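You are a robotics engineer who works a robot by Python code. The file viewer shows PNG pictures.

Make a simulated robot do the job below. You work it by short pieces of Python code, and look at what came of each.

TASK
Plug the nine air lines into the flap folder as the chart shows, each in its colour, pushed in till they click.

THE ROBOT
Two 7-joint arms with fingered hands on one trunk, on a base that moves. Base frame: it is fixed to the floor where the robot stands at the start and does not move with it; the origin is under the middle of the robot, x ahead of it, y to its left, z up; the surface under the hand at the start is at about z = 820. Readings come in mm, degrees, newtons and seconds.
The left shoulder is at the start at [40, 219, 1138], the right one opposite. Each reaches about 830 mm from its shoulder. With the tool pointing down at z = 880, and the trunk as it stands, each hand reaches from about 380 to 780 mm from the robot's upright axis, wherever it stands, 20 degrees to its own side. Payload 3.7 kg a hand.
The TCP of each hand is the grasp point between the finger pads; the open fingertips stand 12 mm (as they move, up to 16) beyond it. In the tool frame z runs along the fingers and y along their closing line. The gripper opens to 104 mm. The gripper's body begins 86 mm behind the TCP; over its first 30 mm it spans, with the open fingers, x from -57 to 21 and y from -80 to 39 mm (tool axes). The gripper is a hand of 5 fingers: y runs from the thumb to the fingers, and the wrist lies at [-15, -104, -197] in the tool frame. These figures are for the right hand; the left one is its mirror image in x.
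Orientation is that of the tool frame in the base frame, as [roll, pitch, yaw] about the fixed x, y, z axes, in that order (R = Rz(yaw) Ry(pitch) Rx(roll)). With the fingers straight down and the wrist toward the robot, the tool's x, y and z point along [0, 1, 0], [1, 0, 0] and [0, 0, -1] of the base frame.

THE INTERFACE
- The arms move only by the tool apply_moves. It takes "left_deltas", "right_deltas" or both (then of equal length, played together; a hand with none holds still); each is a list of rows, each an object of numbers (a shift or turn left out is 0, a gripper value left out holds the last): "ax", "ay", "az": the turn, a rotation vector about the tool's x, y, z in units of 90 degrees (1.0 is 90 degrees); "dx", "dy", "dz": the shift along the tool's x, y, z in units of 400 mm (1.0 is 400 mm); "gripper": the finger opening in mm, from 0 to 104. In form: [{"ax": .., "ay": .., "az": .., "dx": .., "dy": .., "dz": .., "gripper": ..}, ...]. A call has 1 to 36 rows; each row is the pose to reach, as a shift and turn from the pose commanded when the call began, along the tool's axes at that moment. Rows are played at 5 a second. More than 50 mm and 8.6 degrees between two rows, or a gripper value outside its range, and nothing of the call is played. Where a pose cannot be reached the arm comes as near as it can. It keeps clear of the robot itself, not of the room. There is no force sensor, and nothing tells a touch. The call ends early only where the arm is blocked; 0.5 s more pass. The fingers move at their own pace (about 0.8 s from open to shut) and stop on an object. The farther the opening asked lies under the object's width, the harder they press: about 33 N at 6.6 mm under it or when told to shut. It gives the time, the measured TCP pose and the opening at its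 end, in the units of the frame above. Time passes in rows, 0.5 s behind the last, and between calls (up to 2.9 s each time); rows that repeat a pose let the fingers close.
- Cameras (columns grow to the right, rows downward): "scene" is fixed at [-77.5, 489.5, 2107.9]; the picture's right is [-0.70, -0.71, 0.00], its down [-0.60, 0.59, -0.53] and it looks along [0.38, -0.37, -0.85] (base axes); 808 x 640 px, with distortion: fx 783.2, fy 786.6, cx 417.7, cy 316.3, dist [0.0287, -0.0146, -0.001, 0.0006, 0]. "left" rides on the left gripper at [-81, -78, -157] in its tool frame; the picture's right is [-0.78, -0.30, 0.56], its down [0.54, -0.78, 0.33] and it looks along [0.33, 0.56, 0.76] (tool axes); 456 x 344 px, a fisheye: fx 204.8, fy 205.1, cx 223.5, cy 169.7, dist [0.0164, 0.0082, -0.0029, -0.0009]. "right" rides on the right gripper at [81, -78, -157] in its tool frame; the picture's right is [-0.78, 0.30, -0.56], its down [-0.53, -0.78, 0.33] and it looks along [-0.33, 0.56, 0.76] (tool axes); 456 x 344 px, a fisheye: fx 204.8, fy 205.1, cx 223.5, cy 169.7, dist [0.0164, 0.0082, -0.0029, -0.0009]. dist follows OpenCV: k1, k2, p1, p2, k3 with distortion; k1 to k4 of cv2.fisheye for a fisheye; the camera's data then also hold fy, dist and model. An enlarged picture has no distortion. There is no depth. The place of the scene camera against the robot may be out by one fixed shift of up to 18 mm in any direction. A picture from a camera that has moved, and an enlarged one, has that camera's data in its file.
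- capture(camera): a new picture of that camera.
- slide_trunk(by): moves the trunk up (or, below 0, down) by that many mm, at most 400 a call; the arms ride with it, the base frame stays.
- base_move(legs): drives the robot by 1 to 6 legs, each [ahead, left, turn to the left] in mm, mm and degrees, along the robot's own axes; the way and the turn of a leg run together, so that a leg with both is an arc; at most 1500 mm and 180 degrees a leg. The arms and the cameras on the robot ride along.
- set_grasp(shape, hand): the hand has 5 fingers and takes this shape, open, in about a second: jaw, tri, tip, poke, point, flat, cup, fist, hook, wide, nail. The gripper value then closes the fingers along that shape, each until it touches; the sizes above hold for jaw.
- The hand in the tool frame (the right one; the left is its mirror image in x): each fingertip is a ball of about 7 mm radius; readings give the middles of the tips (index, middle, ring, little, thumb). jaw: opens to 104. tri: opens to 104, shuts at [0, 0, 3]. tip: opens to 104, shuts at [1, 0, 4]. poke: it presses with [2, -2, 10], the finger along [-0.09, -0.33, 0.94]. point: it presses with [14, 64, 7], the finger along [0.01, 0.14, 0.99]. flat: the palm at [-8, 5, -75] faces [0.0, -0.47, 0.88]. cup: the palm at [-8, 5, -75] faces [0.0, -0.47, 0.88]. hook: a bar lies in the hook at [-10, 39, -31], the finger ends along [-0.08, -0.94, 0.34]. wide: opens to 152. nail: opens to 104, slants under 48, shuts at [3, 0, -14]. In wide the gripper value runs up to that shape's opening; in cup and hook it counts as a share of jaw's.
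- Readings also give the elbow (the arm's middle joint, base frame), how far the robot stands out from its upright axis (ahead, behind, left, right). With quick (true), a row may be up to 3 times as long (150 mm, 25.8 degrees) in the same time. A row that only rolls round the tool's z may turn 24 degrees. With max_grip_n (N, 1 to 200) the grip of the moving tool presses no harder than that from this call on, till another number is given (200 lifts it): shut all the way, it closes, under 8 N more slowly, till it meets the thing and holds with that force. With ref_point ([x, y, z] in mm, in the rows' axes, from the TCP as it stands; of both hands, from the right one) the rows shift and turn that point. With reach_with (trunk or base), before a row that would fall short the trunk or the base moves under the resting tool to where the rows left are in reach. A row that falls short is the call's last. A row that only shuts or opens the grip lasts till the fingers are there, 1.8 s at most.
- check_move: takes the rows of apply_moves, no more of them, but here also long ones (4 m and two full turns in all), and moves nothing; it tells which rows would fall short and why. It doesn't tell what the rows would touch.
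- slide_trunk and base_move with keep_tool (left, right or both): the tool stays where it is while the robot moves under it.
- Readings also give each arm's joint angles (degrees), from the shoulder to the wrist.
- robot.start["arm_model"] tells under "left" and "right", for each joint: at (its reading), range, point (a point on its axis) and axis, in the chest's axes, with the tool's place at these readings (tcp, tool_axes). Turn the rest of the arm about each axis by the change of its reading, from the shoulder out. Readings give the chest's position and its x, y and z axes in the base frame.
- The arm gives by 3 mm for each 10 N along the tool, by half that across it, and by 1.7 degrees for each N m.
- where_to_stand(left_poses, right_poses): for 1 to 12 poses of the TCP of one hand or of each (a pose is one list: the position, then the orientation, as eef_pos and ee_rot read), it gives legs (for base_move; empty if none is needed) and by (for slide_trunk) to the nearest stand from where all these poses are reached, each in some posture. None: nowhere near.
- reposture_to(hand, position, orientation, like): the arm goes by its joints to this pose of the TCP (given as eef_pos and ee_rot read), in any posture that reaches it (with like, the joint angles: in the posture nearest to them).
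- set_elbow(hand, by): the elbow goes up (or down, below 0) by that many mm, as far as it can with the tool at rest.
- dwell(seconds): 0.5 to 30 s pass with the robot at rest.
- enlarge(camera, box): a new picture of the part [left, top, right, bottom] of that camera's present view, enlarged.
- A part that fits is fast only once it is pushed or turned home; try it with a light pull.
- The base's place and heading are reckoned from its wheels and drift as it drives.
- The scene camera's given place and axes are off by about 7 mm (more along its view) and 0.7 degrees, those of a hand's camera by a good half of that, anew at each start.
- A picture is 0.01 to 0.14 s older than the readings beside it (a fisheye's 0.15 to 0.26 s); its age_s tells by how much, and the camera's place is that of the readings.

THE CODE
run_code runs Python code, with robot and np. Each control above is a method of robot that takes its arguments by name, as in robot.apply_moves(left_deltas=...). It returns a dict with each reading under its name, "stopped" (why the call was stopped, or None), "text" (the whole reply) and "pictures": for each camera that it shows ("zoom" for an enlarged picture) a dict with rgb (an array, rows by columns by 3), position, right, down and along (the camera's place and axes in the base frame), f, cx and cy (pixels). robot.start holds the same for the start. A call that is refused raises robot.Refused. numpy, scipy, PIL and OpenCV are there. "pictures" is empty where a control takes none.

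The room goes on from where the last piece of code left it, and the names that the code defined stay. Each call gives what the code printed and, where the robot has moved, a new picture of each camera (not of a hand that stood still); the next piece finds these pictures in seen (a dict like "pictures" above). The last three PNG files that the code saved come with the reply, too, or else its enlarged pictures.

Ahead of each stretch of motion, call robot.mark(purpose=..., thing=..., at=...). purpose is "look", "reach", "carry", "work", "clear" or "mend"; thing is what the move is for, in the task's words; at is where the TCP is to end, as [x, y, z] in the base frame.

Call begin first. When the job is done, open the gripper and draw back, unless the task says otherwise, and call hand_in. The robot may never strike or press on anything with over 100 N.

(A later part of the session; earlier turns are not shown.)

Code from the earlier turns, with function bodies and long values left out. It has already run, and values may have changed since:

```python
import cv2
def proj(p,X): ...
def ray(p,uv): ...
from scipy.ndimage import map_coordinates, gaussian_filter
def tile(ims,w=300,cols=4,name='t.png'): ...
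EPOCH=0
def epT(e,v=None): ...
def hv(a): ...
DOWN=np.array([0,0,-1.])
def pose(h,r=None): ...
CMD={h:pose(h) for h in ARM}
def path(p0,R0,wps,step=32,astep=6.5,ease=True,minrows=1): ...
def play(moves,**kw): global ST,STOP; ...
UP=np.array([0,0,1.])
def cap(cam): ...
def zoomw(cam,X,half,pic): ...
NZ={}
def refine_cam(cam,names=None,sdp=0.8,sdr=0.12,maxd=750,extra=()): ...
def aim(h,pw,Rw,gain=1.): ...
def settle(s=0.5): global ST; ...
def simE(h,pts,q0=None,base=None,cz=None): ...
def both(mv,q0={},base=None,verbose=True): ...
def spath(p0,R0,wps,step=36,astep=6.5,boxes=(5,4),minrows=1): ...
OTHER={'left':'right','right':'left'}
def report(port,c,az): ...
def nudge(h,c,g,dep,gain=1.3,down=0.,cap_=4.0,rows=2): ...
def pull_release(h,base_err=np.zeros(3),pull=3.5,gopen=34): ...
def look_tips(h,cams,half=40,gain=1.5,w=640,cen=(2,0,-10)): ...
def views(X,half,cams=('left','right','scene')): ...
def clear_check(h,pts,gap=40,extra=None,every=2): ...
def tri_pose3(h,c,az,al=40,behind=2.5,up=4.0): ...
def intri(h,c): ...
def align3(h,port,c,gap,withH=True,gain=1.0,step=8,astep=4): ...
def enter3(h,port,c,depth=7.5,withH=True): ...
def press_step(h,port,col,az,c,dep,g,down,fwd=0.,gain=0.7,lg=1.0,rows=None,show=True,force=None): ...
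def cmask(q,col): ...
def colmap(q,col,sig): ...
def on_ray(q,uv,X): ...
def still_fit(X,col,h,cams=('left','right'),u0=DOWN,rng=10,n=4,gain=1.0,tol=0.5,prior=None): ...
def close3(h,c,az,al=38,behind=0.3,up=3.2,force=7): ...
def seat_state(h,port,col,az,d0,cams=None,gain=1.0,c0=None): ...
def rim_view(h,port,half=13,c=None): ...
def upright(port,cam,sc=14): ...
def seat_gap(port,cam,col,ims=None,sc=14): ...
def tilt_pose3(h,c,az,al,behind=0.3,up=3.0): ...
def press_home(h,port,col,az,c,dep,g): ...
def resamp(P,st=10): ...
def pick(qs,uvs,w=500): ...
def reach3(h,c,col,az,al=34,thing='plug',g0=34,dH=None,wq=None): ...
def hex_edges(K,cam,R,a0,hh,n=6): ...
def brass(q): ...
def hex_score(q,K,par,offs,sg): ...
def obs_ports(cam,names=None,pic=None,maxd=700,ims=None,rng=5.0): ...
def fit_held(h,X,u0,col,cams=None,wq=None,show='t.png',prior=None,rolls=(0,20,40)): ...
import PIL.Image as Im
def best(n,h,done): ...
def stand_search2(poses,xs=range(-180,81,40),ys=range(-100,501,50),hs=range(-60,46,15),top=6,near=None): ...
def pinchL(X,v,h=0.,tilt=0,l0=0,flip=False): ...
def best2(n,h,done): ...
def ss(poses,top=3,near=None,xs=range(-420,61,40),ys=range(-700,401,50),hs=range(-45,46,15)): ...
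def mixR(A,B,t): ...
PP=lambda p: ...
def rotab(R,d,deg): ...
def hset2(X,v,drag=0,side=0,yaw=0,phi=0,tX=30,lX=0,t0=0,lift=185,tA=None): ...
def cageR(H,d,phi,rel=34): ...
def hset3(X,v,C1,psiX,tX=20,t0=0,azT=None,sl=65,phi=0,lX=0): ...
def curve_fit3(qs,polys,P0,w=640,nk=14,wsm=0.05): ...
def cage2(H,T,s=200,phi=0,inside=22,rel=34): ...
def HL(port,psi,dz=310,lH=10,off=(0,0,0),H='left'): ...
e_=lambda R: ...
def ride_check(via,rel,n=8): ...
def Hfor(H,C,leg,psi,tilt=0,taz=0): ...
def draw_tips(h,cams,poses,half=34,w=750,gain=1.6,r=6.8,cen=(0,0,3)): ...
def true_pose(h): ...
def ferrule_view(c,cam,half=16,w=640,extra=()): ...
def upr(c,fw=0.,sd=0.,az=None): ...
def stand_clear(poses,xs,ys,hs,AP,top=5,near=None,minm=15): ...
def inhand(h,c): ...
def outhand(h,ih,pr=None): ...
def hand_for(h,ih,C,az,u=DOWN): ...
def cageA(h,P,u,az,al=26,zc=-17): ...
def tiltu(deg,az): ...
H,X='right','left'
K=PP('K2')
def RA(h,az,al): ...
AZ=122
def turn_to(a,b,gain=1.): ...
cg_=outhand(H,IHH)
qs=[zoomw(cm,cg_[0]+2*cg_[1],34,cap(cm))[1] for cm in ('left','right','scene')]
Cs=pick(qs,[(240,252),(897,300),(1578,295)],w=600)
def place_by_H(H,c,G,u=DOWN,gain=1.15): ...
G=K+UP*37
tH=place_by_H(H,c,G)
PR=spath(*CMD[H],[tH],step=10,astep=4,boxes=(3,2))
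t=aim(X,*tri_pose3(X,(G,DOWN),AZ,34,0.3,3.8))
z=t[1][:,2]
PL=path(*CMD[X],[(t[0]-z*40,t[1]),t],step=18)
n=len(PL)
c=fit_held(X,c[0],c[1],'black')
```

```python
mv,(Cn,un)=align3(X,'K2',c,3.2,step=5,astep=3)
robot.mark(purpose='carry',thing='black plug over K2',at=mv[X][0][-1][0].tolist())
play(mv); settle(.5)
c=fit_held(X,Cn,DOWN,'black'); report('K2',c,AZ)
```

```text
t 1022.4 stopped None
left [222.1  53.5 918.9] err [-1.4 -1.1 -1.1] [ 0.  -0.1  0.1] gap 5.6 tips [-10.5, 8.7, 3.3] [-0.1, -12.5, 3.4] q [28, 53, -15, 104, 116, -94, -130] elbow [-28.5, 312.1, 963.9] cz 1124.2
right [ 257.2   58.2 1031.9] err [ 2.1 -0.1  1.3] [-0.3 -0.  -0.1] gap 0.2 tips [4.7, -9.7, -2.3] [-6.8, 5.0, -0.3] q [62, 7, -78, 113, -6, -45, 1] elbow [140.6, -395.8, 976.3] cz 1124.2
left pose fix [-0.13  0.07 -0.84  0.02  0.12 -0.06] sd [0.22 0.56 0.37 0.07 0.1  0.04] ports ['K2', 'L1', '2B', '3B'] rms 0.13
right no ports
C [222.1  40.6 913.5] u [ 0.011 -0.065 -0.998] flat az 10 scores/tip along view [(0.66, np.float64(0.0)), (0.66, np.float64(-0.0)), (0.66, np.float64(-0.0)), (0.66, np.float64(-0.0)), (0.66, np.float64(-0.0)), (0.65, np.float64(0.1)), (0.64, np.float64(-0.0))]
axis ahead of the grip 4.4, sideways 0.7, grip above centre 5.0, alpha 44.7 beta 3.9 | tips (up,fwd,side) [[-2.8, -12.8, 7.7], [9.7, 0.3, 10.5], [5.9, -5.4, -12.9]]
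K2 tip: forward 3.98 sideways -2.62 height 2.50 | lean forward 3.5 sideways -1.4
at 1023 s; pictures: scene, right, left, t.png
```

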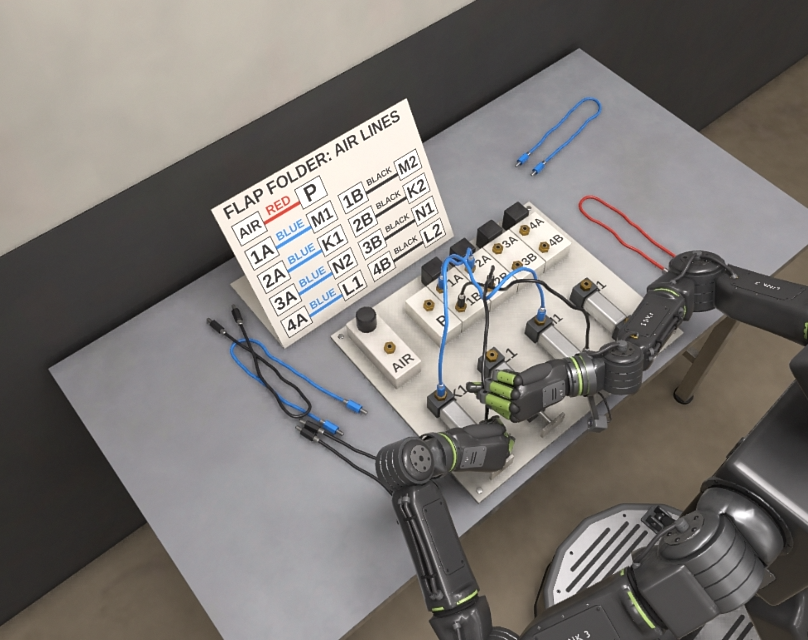

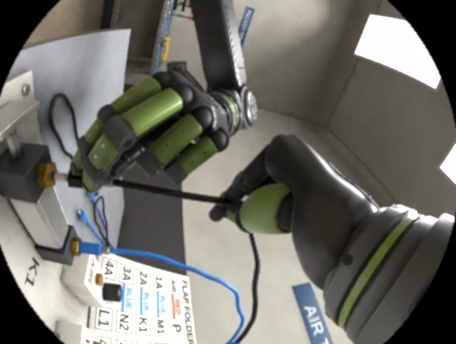

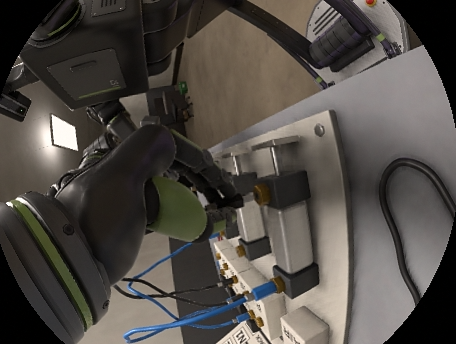

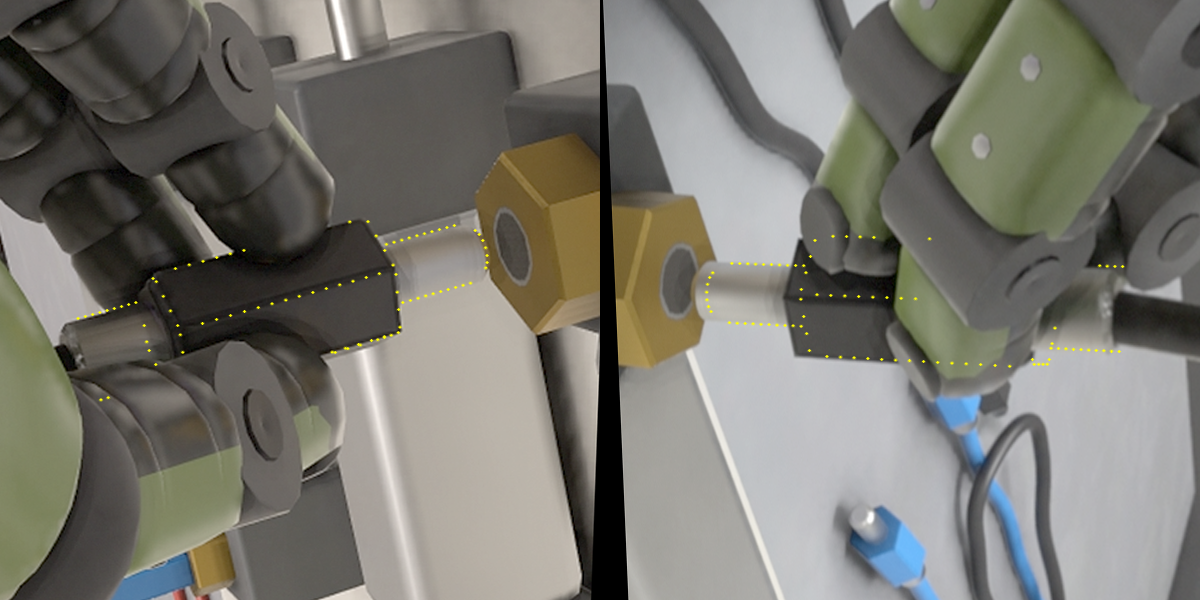

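```python
def last_fix(cam):
    ks=[k for k in NZ if k[0]==cam and k[2]==EPOCH and NZ[k] is not None and np.any(NZ[k])]; return NZ[ks[-1]].copy()
def bore_px(q,port,r=4.35):
    """fit the light ring of the bore by sliding its outline over the picture; returns the pixel of its centre"""
    Kp=PP(port); a=np.linspace(0,2*np.pi,72,endpoint=False)[:,None]; e=np.cos(a)*[1,0,0]+np.sin(a)*[0,1,0]
    f=q['rgb'].astype(float); brass=np.clip((f[...,0]-f[...,2])/(f.sum(2)+30),0,1); brass=cv2.GaussianBlur(brass,(0,0),1.0)
    ui=proj(q,Kp+e*(r-0.5)); uo=proj(q,Kp+e*(r+0.6)); s=4*q['f']/np.linalg.norm(Kp-q['position']); best=[]
    for dx in np.arange(-s,s,0.7):
        dy=np.arange(-s,s,0.7)[:,None]; sc=np.minimum(map_coordinates(brass,[uo[:,1]+dy,uo[:,0]+dx+0*dy],order=1)-map_coordinates(brass,[ui[:,1]+dy,ui[:,0]+dx+0*dy],order=1),0.2).mean(1); k=sc.argmax(); best.append((sc[k],dx,dy[k,0]))
    sc,dx,dy=max(best); return proj(q,Kp)[0]+[dx,dy],sc
def anchor(cam,port):
    pic=cap(cam); key=(cam,tuple(np.round(pic['position'],2)),EPOCH); NZ.pop(key,None); NZ[key]=last_fix(cam)
    q=zoomw(cam,PP(port),20,pic)[1]; uv,sc=bore_px(q,port); d=ray(q,uv); v=PP(port)-q['position']; sh=v-(v@d)*d
    NZ[key][:3]+=epT(EPOCH)[0].T@sh; print(cam,'anchored on',port,'shift',sh.round(2),'score %.2f'%sc)
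anchor('right','K2')
c=fit_held(X,Cn,DOWN,'black'); report('K2',c,AZ)
```

```text
right anchored on K2 shift [-1.19  0.71 -0.8 ] score 0.15
C [221.9  43.7 914.8] u [ 0.004 -0.063 -0.998] flat az 13 scores/tip along view [(0.78, np.float64(0.0)), (0.78, np.float64(-0.1)), (0.78, np.float64(-0.0)), (0.78, np.float64(-0.1)), (0.78, np.float64(-0.0)), (0.77, np.float64(-0.0)), (0.77, np.float64(-0.0))]
axis ahead of the grip 1.7, sideways -0.7, grip above centre 3.5, alpha 44.4 beta 4.2 | tips (up,fwd,side) [[-4.4, -10.1, 9.1], [8.2, 2.9, 12.0], [4.5, -2.7, -11.5]]
K2 tip: forward 1.12 sideways -1.27 height 3.75 | lean forward 3.2 sideways -1.7
at 1023 s; pictures: t.png
```

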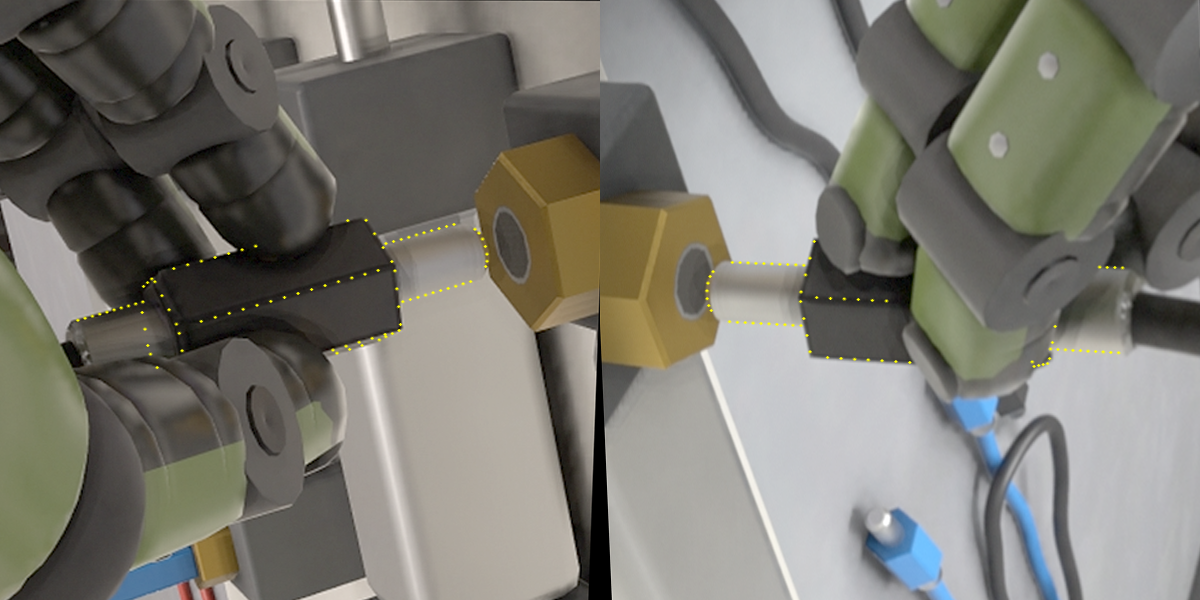

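```python
def refine(cams=('left','right'),**k):
    for c_ in cams:
        pic=cap(c_); key=(c_,tuple(np.round(pic['position'],2)),EPOCH)
        if key not in NZ:
            refine_cam(c_,**k)
            if NZ.get(key) is None or not np.any(NZ[key]):
                NZ.pop(key,None)
                try: NZ[key]=last_fix(c_)
                except IndexError: pass
BE=pose(X)[0]-CMD[X][0]
r=enter3(X,'K2',c,depth=6.5); settle(0.5)
c,dep,g,ims=seat_state(X,'K2','black',AZ,4); tile(ims,500,2); print('lag',(pose(X)[0]-CMD[X][0]-BE).round(1)); intri(X,c)
```

```text
t 1024.5 stopped None
left [223.9  54.2 910.1] err [-0.2 -0.1  0.3] [-0.1 -0.2  0. ] gap 5.6 tips [-8.6, 7.8, 3.7] [-0.1, -12.5, 3.4] q [27, 53, -16, 104, 115, -94, -131] elbow [-30.2, 307.0, 957.6] cz 1124.2
right [ 256.1   57.5 1020.4] err [ 0.3 -0.4  0. ] [-0.4  0.  -0.2] gap 0.2 tips [4.7, -9.7, -2.3] [-6.8, 5.0, -0.3] q [60, 7, -78, 112, -7, -44, 1] elbow [137.9, -396.2, 970.2] cz 1124.2
left pose fix [ 0.66 -0.44  0.64  0.04  0.05 -0.08] sd [0.2  0.59 0.35 0.06 0.09 0.04] ports ['K2', 'L1', '2B', '3B'] rms 0.1
right no ports
K2 depth 4.7 lean fwd 6.4 side -4.6 flat az 14 score 0.66 | grip fwd -1.8 side -0.1 up 24.5 | t 1025.0 alt [(0.66, 6), (0.66, 6), (0.66, 6)]
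lag [1.2 0.7 1. ]
axis ahead of the grip -1.2, sideways -2.1, grip above centre 2.2, alpha 47.9 beta 7.2 | tips (up,fwd,side) [[-4.5, -5.8, 9.4], [6.0, 6.2, 13.6], [3.9, 0.3, -10.0]]
at 1025 s; pictures: scene, right, left, t.png
```

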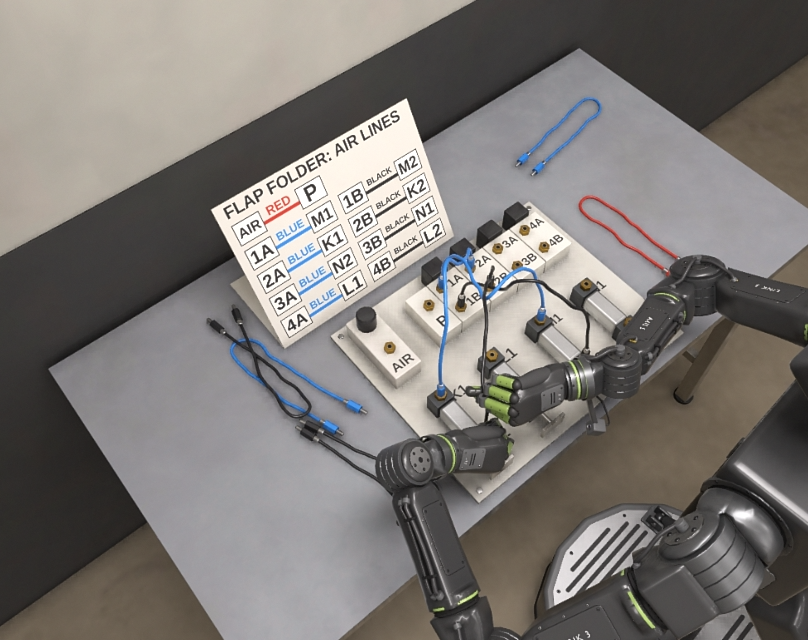

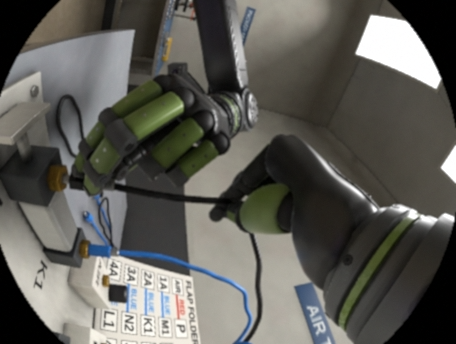

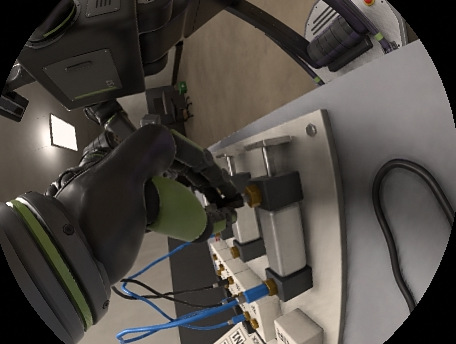

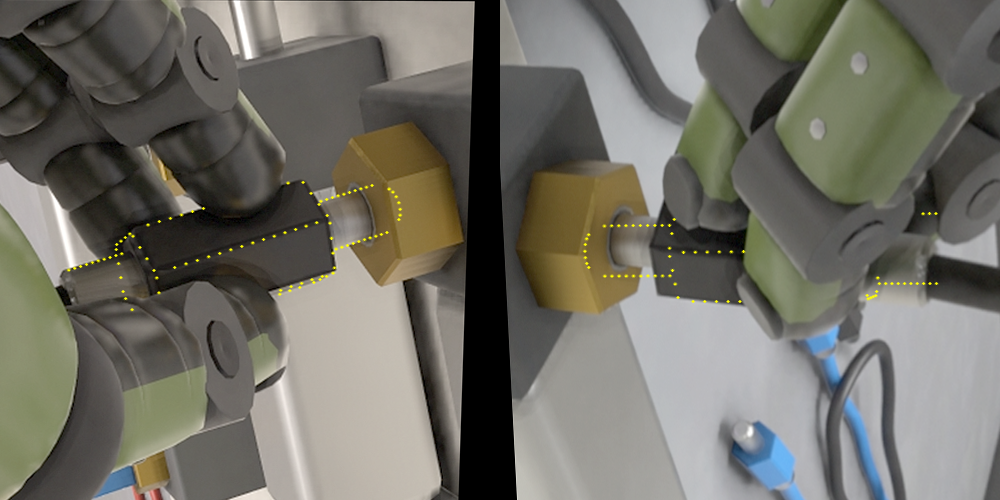

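```python
anchor('right','K2')
c,dep,g,ims=seat_state(X,'K2','black',AZ,5); tile(ims,500,2); intri(X,c)
```

```text
right anchored on K2 shift [ 1.33 -1.35  0.3 ] score 0.13
K2 depth 6.4 lean fwd -0.6 side -0.7 flat az 11 score 0.73 | grip fwd -1.8 side -0.1 up 24.5 | t 1025.0 alt [(0.73, -1), (0.72, -1), (0.72, -1)]
axis ahead of the grip 2.0, sideways -0.4, grip above centre 3.9, alpha 40.8 beta 3.3 | tips (up,fwd,side) [[-3.2, -8.4, 8.1], [9.1, 2.2, 11.6], [4.6, -3.0, -11.8]]
at 1025 s; pictures: t.png
```

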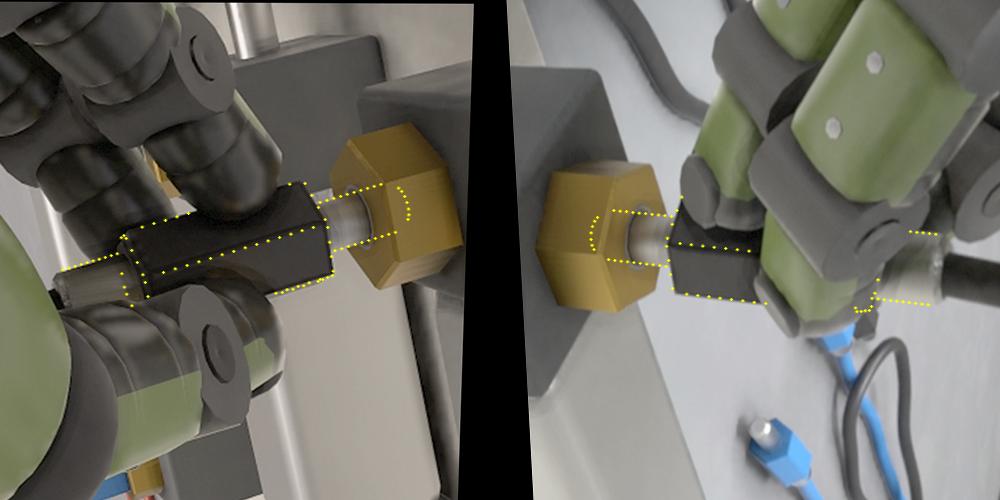

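```python
def press2(h,port,col,az,c,dep,g,down,fwd=0.6,gain=0.6,force=15,dH=0.):
    rows=max(2,int(np.ceil(abs(down)/3))+1); pts=nudge(h,c,g,dep,gain,down,rows=rows); Re,_=epT(EPOCH)
    pts=[(p+Re.T@(-hv(az))*fwd*(i+1)/len(pts),R) for i,(p,R) in enumerate(pts)]; Hh=OTHER[h]
    robot.mark(purpose='work',thing='press the plug home in '+port,at=pts[-1][0].tolist())
    if dH: play({Hh:([(CMD[Hh][0]-UP*dH,CMD[Hh][1])],None)})
    play({h:(pts,0)},max_grip_n=force); refine()
    c,dep,g,ims=seat_state(h,port,col,az,min(dep+max(down,0)*0.4,13.5)); tile(ims,500,2); print('lag',(pose(h)[0]-CMD[h][0]-BE).round(1)); intri(h,c); return c,dep,g
play({H:([(CMD[H][0]-UP*5+np.array([2,-2,0]),CMD[H][1])],None)}); anchor('right','K2')
c,dep,g=press_step(X,'K2','black',AZ,c,dep,g,7.6,fwd=0.6,gain=0.6,force=15)
```

```text
t 1025.7 stopped None
right [ 257.9   55.3 1017.7] err [ 0.1 -0.6  2.3] [-0.4  0.  -0.1] gap 0.2 tips [4.7, -9.7, -2.3] [-6.8, 5.0, -0.3] q [60, 7, -78, 112, -7, -43, 1] elbow [134.5, -399.4, 966.4] cz 1124.2
right anchored on K2 shift [0.31 0.36 0.99] score 0.12
nudge [-0.3  0.   0. ] down 7.6
t 1026.6 stopped None
left [223.   53.7 904.7] err [-1.2 -0.2  2.5] [-0.4 -0.5  0.2] gap 7.1 tips [-8.2, 7.6, 3.5] [1.4, -11.0, 1.9] q [26, 53, -16, 104, 115, -93, -132] elbow [-33.2, 309.9, 957.4] cz 1123.9
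left pose fix [ 0.29 -0.82  1.23  0.12  0.2  -0.16] sd [0.21 0.66 0.37 0.08 0.11 0.04] ports ['K2', 'L1', '2B', '3B'] rms 0.1
right no ports
K2 depth 8.1 lean fwd 1.6 side 1.0 flat az 16 score 0.80 | grip fwd -1.7 side -1.1 up 21.2 | t 1026.6 alt [(0.8, 2), (0.8, 2), (0.8, 2)]
lag [0.2 0.8 3.4]
axis ahead of the grip 1.1, sideways -0.6, grip above centre 2.3, alpha 42.7 beta 1.6 | tips (up,fwd,side) [[-3.8, -7.5, 8.3], [9.6, 5.1, 11.5], [4.8, -2.2, -10.0]]
at 1027 s; pictures: scene, right, left, t.png
```

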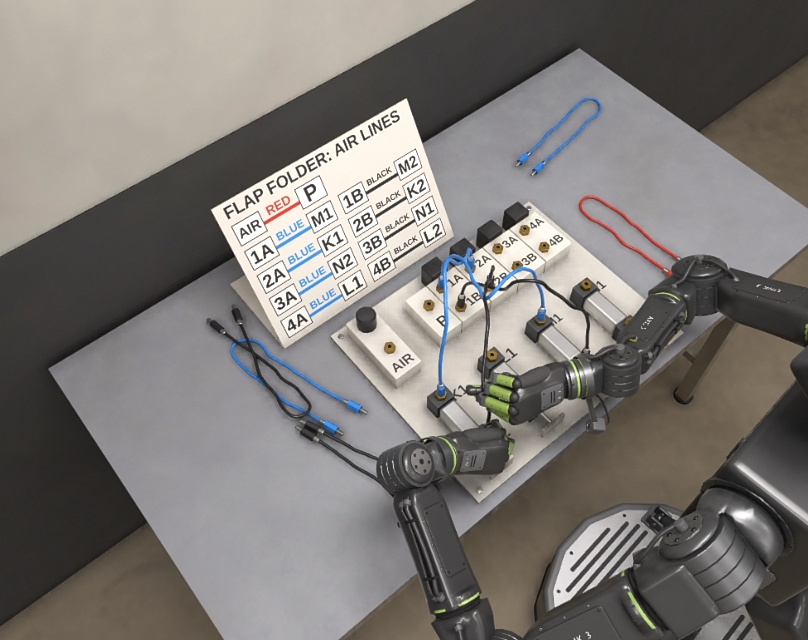

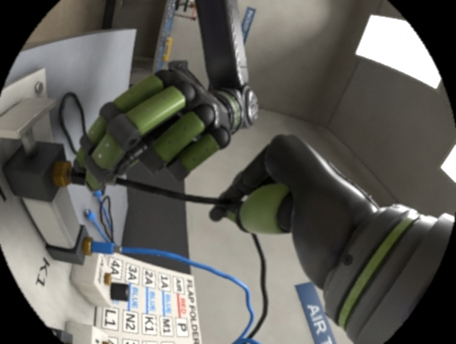

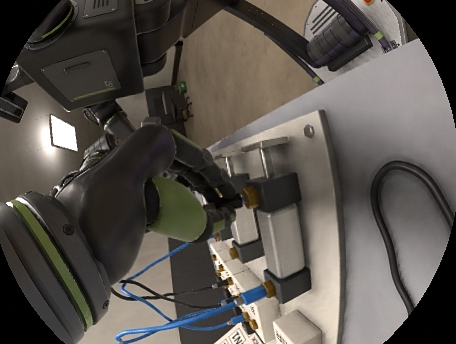

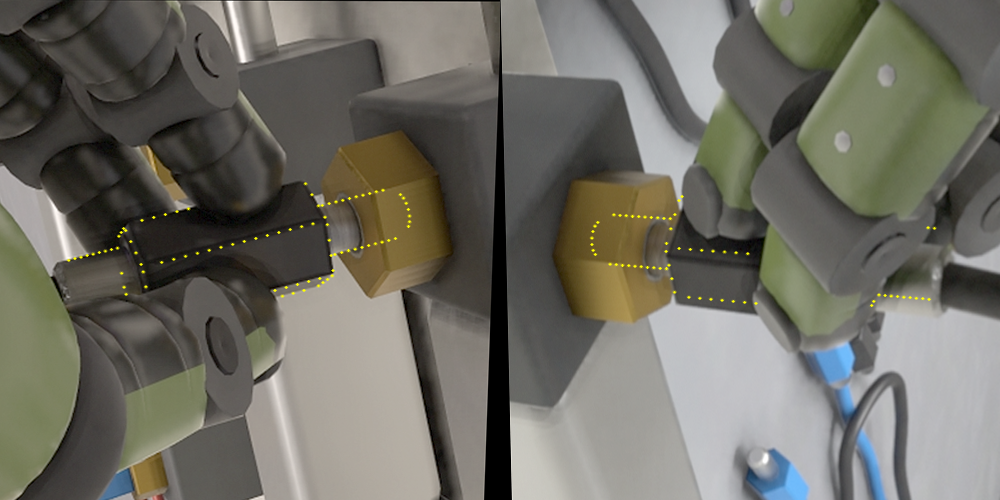

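```python
c,dep,g=press_step(X,'K2','black',AZ,upr(c,0.3,0.6),8.6,g,10.4,fwd=0.7,gain=0.6,force=21,show=False)
im2=[]; seat_gap('K2',X,'black',im2); seat_gap('K2',H,'black',im2); seat_gap('K1',X,'blue',im2); seat_gap('2B',X,'black',im2); Im.fromarray(np.hstack(im2)).save('u.png')
```

```text
nudge [0.2 0.  0. ] down 10.4
t 1027.9 stopped None
left [222.2  54.8 899.3] err [-2.5  1.5  7.5] [-0.5 -0.5  0.1] gap 5.0 tips [-9.0, 7.3, 2.5] [2.4, -11.3, 2.1] q [26, 53, -16, 103, 114, -93, -133] elbow [-38.3, 306.8, 955.3] cz 1124.4
left pose fix [ 1.37 -0.77  0.48  0.03  0.02 -0.1 ] sd [0.2  0.63 0.32 0.06 0.09 0.04] ports ['K2', 'L1', '2B', '3B'] rms 0.08
right pose fix [-0.04  0.87  0.99  0.05 -0.14  0.12] sd [0.79 0.7  0.72 0.12 0.11 0.1 ] ports ['AIR'] rms 0.03
K2 depth 14.0 lean fwd -0.3 side 1.5 flat az 11 score 0.76 | grip fwd -2.6 side -0.6 up 14.3 | t 1027.9 alt [(0.76, 0), (0.76, 0), (0.76, 0)]
lag [-1.1  2.5  8.4]
axis ahead of the grip 3.0, sideways 0.4, grip above centre 1.3, alpha 40.5 beta 1.3 | tips (up,fwd,side) [[-4.9, -10.5, 7.1], [7.4, 1.8, 10.3], [4.4, -3.4, -11.3]]
K2 left gap -1.24 edge 4.0
K2 right gap 6.11 edge 3.0
K1 left gap 7.44 edge 12.6
2B left gap 7.09 edge 7.3
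at 1028 s; pictures: scene, left, u.png
```

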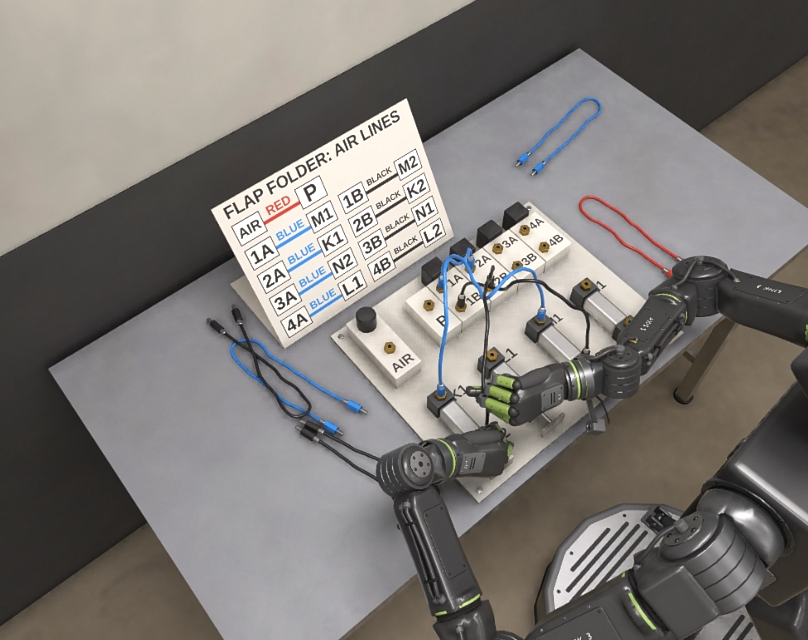

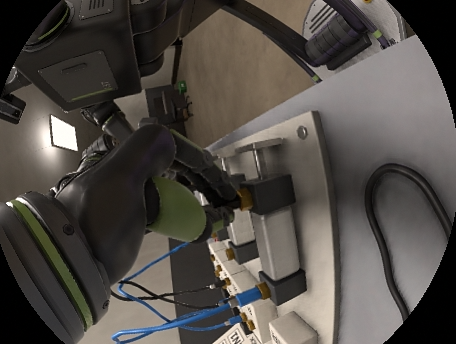

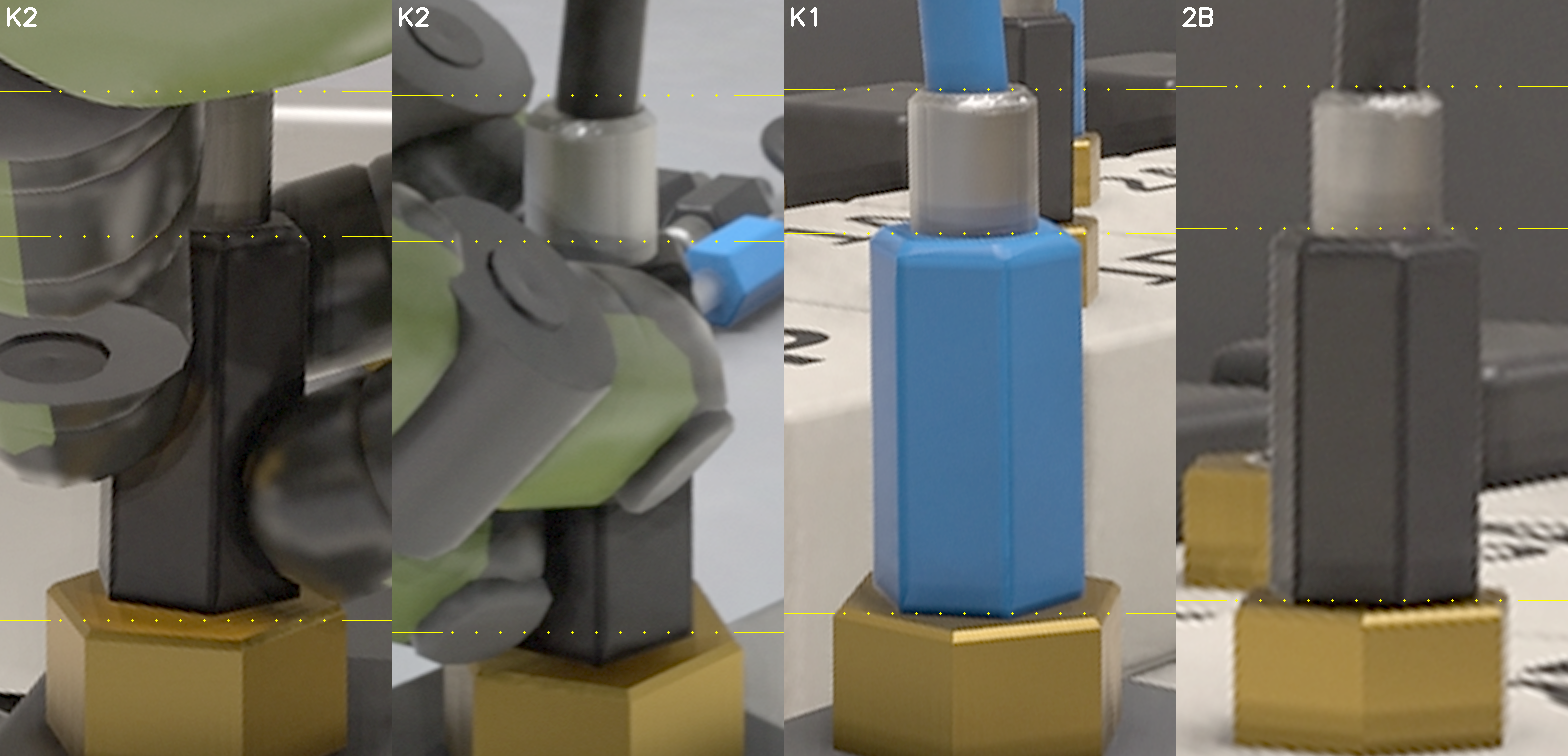

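```python
c,dep,g=press_step(X,'K2','black',AZ,c,13.2,g,2.2,fwd=0.2,gain=0.8,show=False)
im2=[]; seat_gap('K2',X,'black',im2); Im.fromarray(np.hstack(im2)).save('u.png')
```

```text
nudge [0.3 0.3 0. ] down 2.2
t 1028.6 stopped None
left [223.1  54.  898.3] err [-2.1  0.6  8.7] [-0.6 -0.5  0. ] gap 5.5 tips [-7.5, 6.0, 2.7] [3.1, -12.5, 2.9] q [25, 52, -16, 103, 115, -93, -133] elbow [-35.5, 306.8, 955.2] cz 1124.5
left pose fix [ 0.77 -0.45  1.56  0.02 -0.   -0.03] sd [0.17 0.28 0.18 0.03 0.04 0.02] ports ['K2', 'K1', 'L1', 'P', '2B', '3B'] rms 0.1
right no ports
K2 depth 14.4 lean fwd -1.1 side 0.8 flat az 12 score 0.69 | grip fwd -2.0 side -1.0 up 13.4 | t 1028.6 alt [(0.69, -1), (0.69, -3), (0.68, -4)]
lag [-0.7  1.5  9.6]
axis ahead of the grip 2.6, sideways -0.4, grip above centre 0.8, alpha 39.6 beta 1.8 | tips (up,fwd,side) [[-4.6, -8.9, 6.5], [4.3, 0.8, 10.5], [4.0, -2.0, -11.7]]
K2 left gap 7.16 edge 3.8
at 1029 s; pictures: scene, u.png
```

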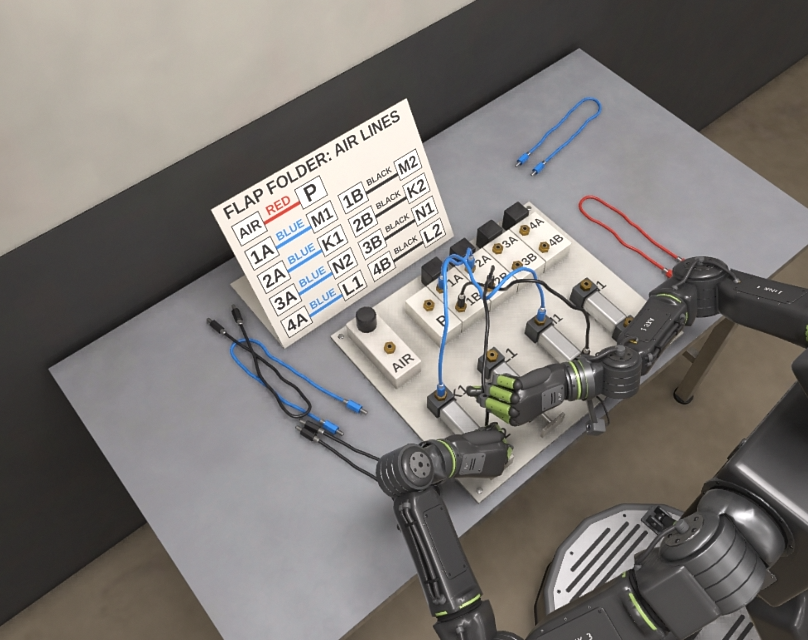

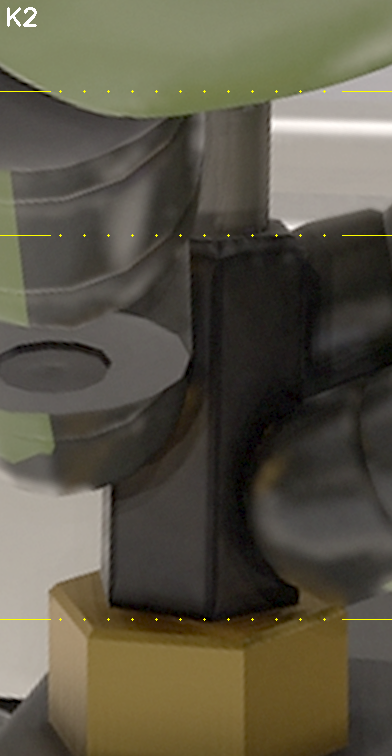

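```python
pull_release(X,BE); settle(0.5); refine((X,))
im2=[]; seat_gap('K2',X,'black',im2); seat_gap('K1',X,'blue',im2); seat_gap('2B',X,'black',im2); seat_gap('1B',X,'black',im2); Im.fromarray(np.hstack(im2)).save('u.png')
qs=views(np.array([330,-70,1010.]),190,('scene','left','right')); tile([q_['rgb'] for q_ in qs],640,3,'t.png')
```

```text
t 1030.9 stopped None
left [224.4  53.9 899.1] err [-0.1 -1.  -2.1] [-0.3 -0.3  0.1] gap 36.6 tips [-8.6, 24.2, 3.5] [-0.6, -24.1, 2.9] q [26, 52, -16, 103, 114, -94, -132] elbow [-31.3, 309.1, 955.3] cz 1123.5
left pose fix [ 0.7  -0.5  -0.4   0.08  0.07 -0.03] sd [0.16 0.27 0.19 0.04 0.05 0.02] ports ['K2', 'K1', 'L2', 'L1', '2B', '3B'] rms 0.14
K2 left gap -1.40 edge 4.2
K1 left gap 7.34 edge 13.1
2B left gap 6.97 edge 5.4
1B left gap 7.23 edge 11.1
at 1031 s; pictures: scene, left, u.png, t.png
```

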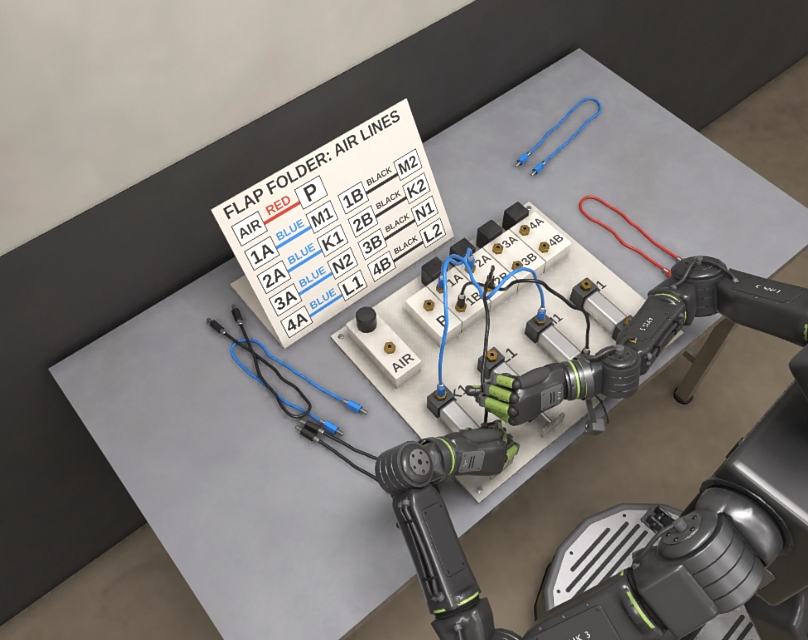

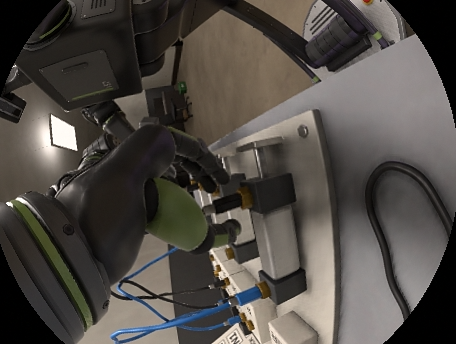

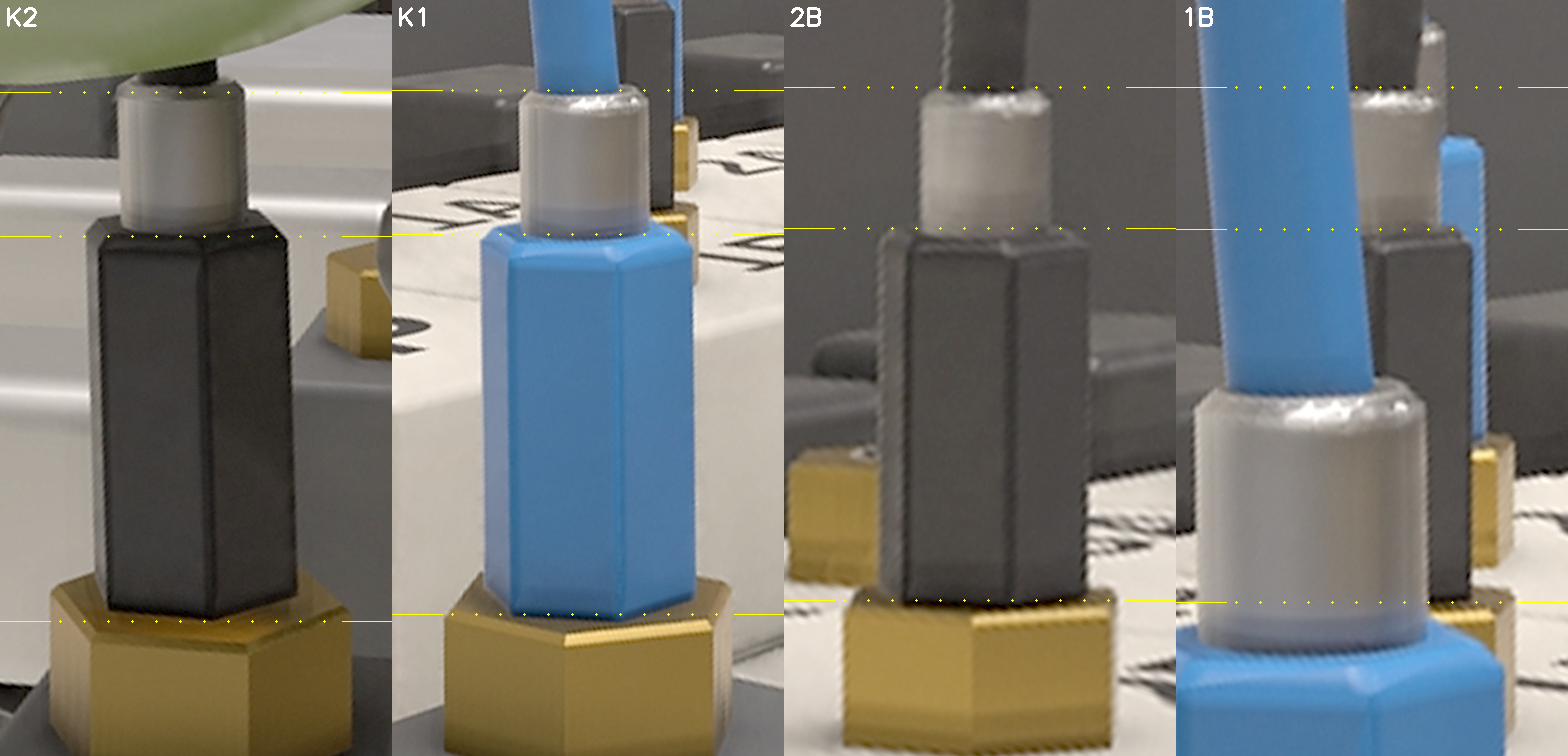

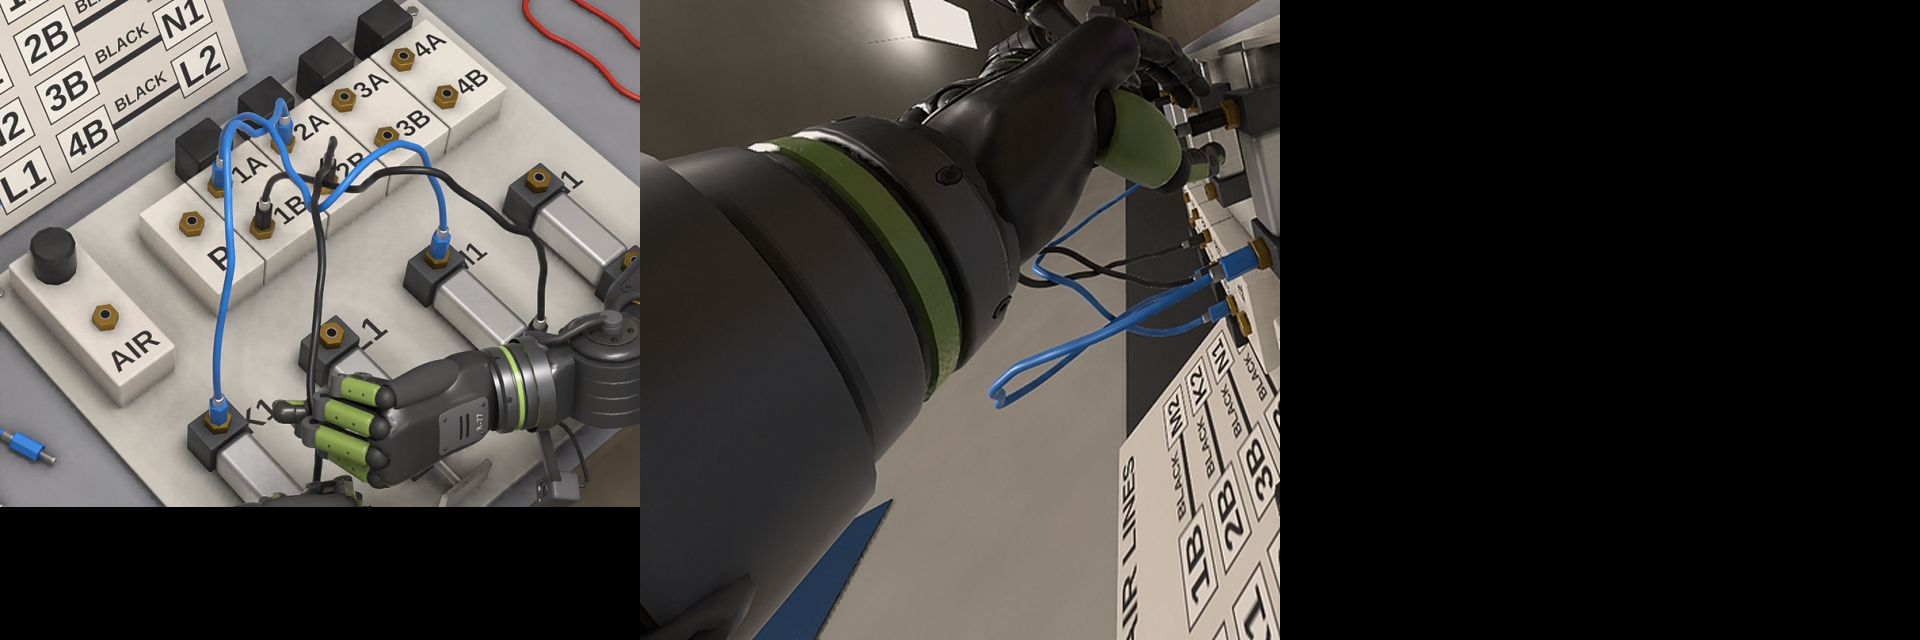

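```python
pc,Rc=CMD[H]; Re,_=epT(EPOCH); t1=(pc-Rc[:,2]*55+UP*8,Rc)
PR=[(pc,Rc)]*2+path(pc,Rc,[t1],step=16); both({H:PR}); clear_check(H,PR,gap=46)
robot.mark(purpose='clear',thing='black line 2B-K2',at=t1[0].tolist())
play({H:(PR,44)}); settle(0.5); refine()
im2=[]; seat_gap('K2',X,'black',im2); seat_gap('K2',H,'black',im2); seat_gap('K1',X,'blue',im2); seat_gap('K1',H,'blue',im2); Im.fromarray(np.hstack(im2)).save('u.png')
```

```text
right 8 rows; min margin 19 end 19 jump 4 q [63, 10, -81, 125, -8, -54, 5] elbow [ 144. -410.  983.]
  arms gap 18 at row 0 spheres [21, 2] end 37
right (tube, chart/knob, lowest): [(0, 264, 915), (-8, 282, 917), (-25, 306, 921), (-37, 318, 923)]
t 1034.1 stopped None
right [ 210.    37.  1038.1] err [0.9 2.2 0.4] [-0.1  0.2 -0.1] gap 44.1 tips [0.2, 29.3, 4.2] [3.1, -30.8, 2.7] q [59, 8, -78, 124, -7, -53, 0] elbow [133.8, -404.8, 964.8] cz 1123.5
left pose fix [ 0.7  -0.41 -0.36  0.09  0.07 -0.04] sd [0.17 0.28 0.19 0.04 0.05 0.02] ports ['K2', 'K1', 'L2', 'L1', '2B', '3B'] rms 0.12
right pose fix [-0.14  1.44  3.51  0.24  0.03 -0.01] sd [0.35 0.7  0.66 0.15 0.09 0.09] ports ['K2', 'P'] rms 0.06
K2 left gap -0.54 edge 3.3
K2 right gap -2.93 edge 3.2
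K1 left gap 7.34 edge 12.8
K1 right gap 7.88 edge 5.0
at 1035 s; pictures: scene, right, u.png
```

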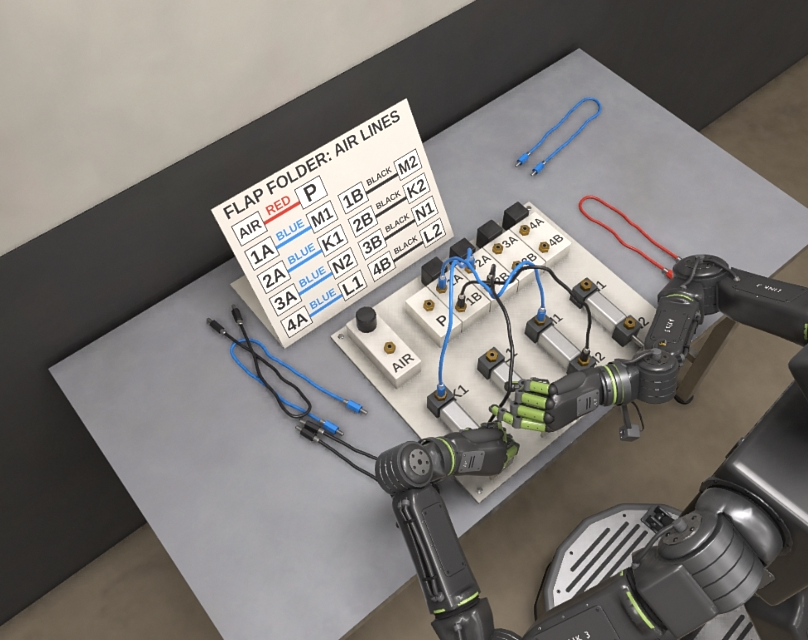

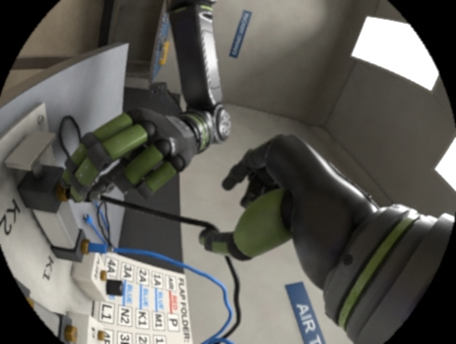

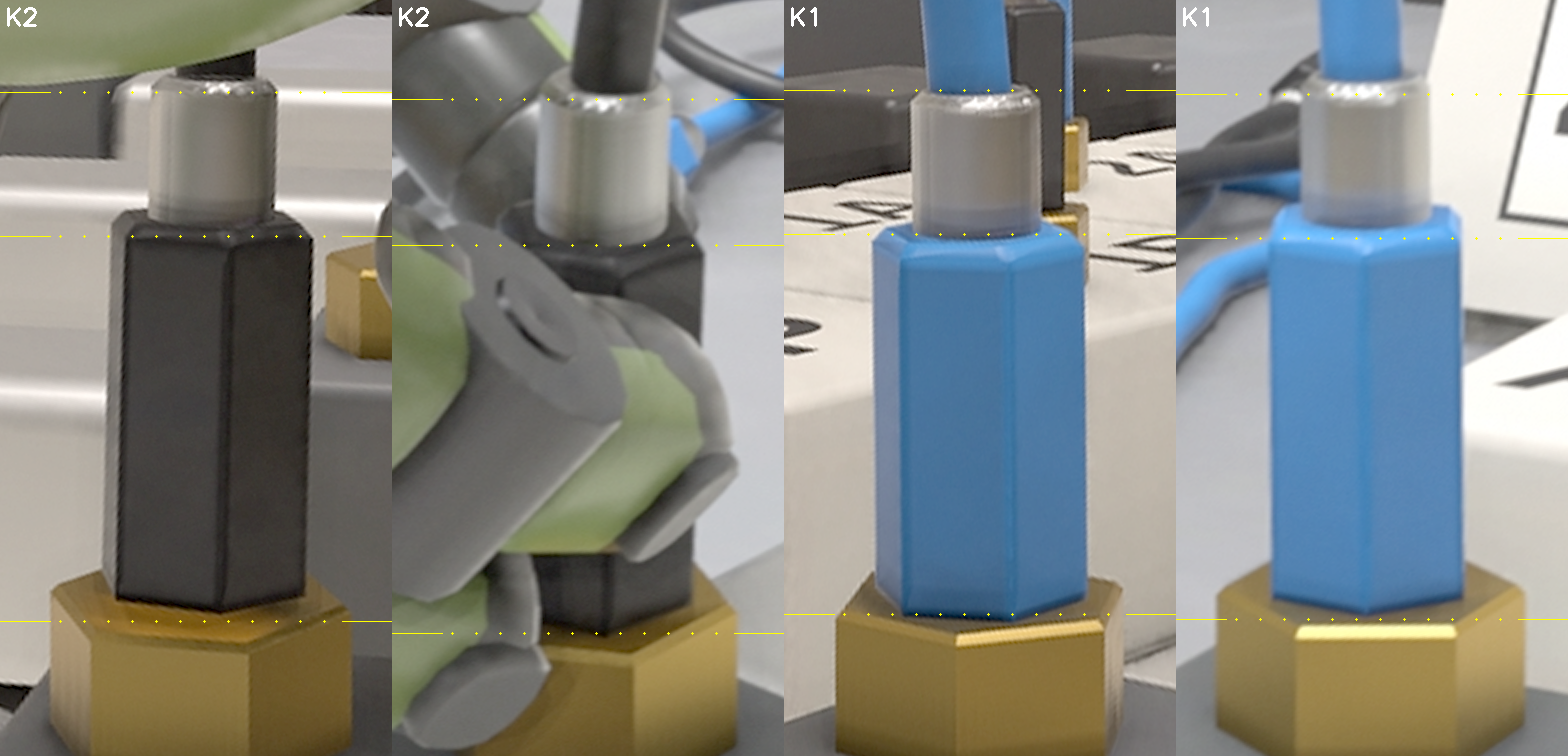

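```python
look_tips(H,('right','scene'),half=70,gain=1.3,w=700,cen=(0,-15,0))
```

```text
at 1035 s; pictures: t.png
```

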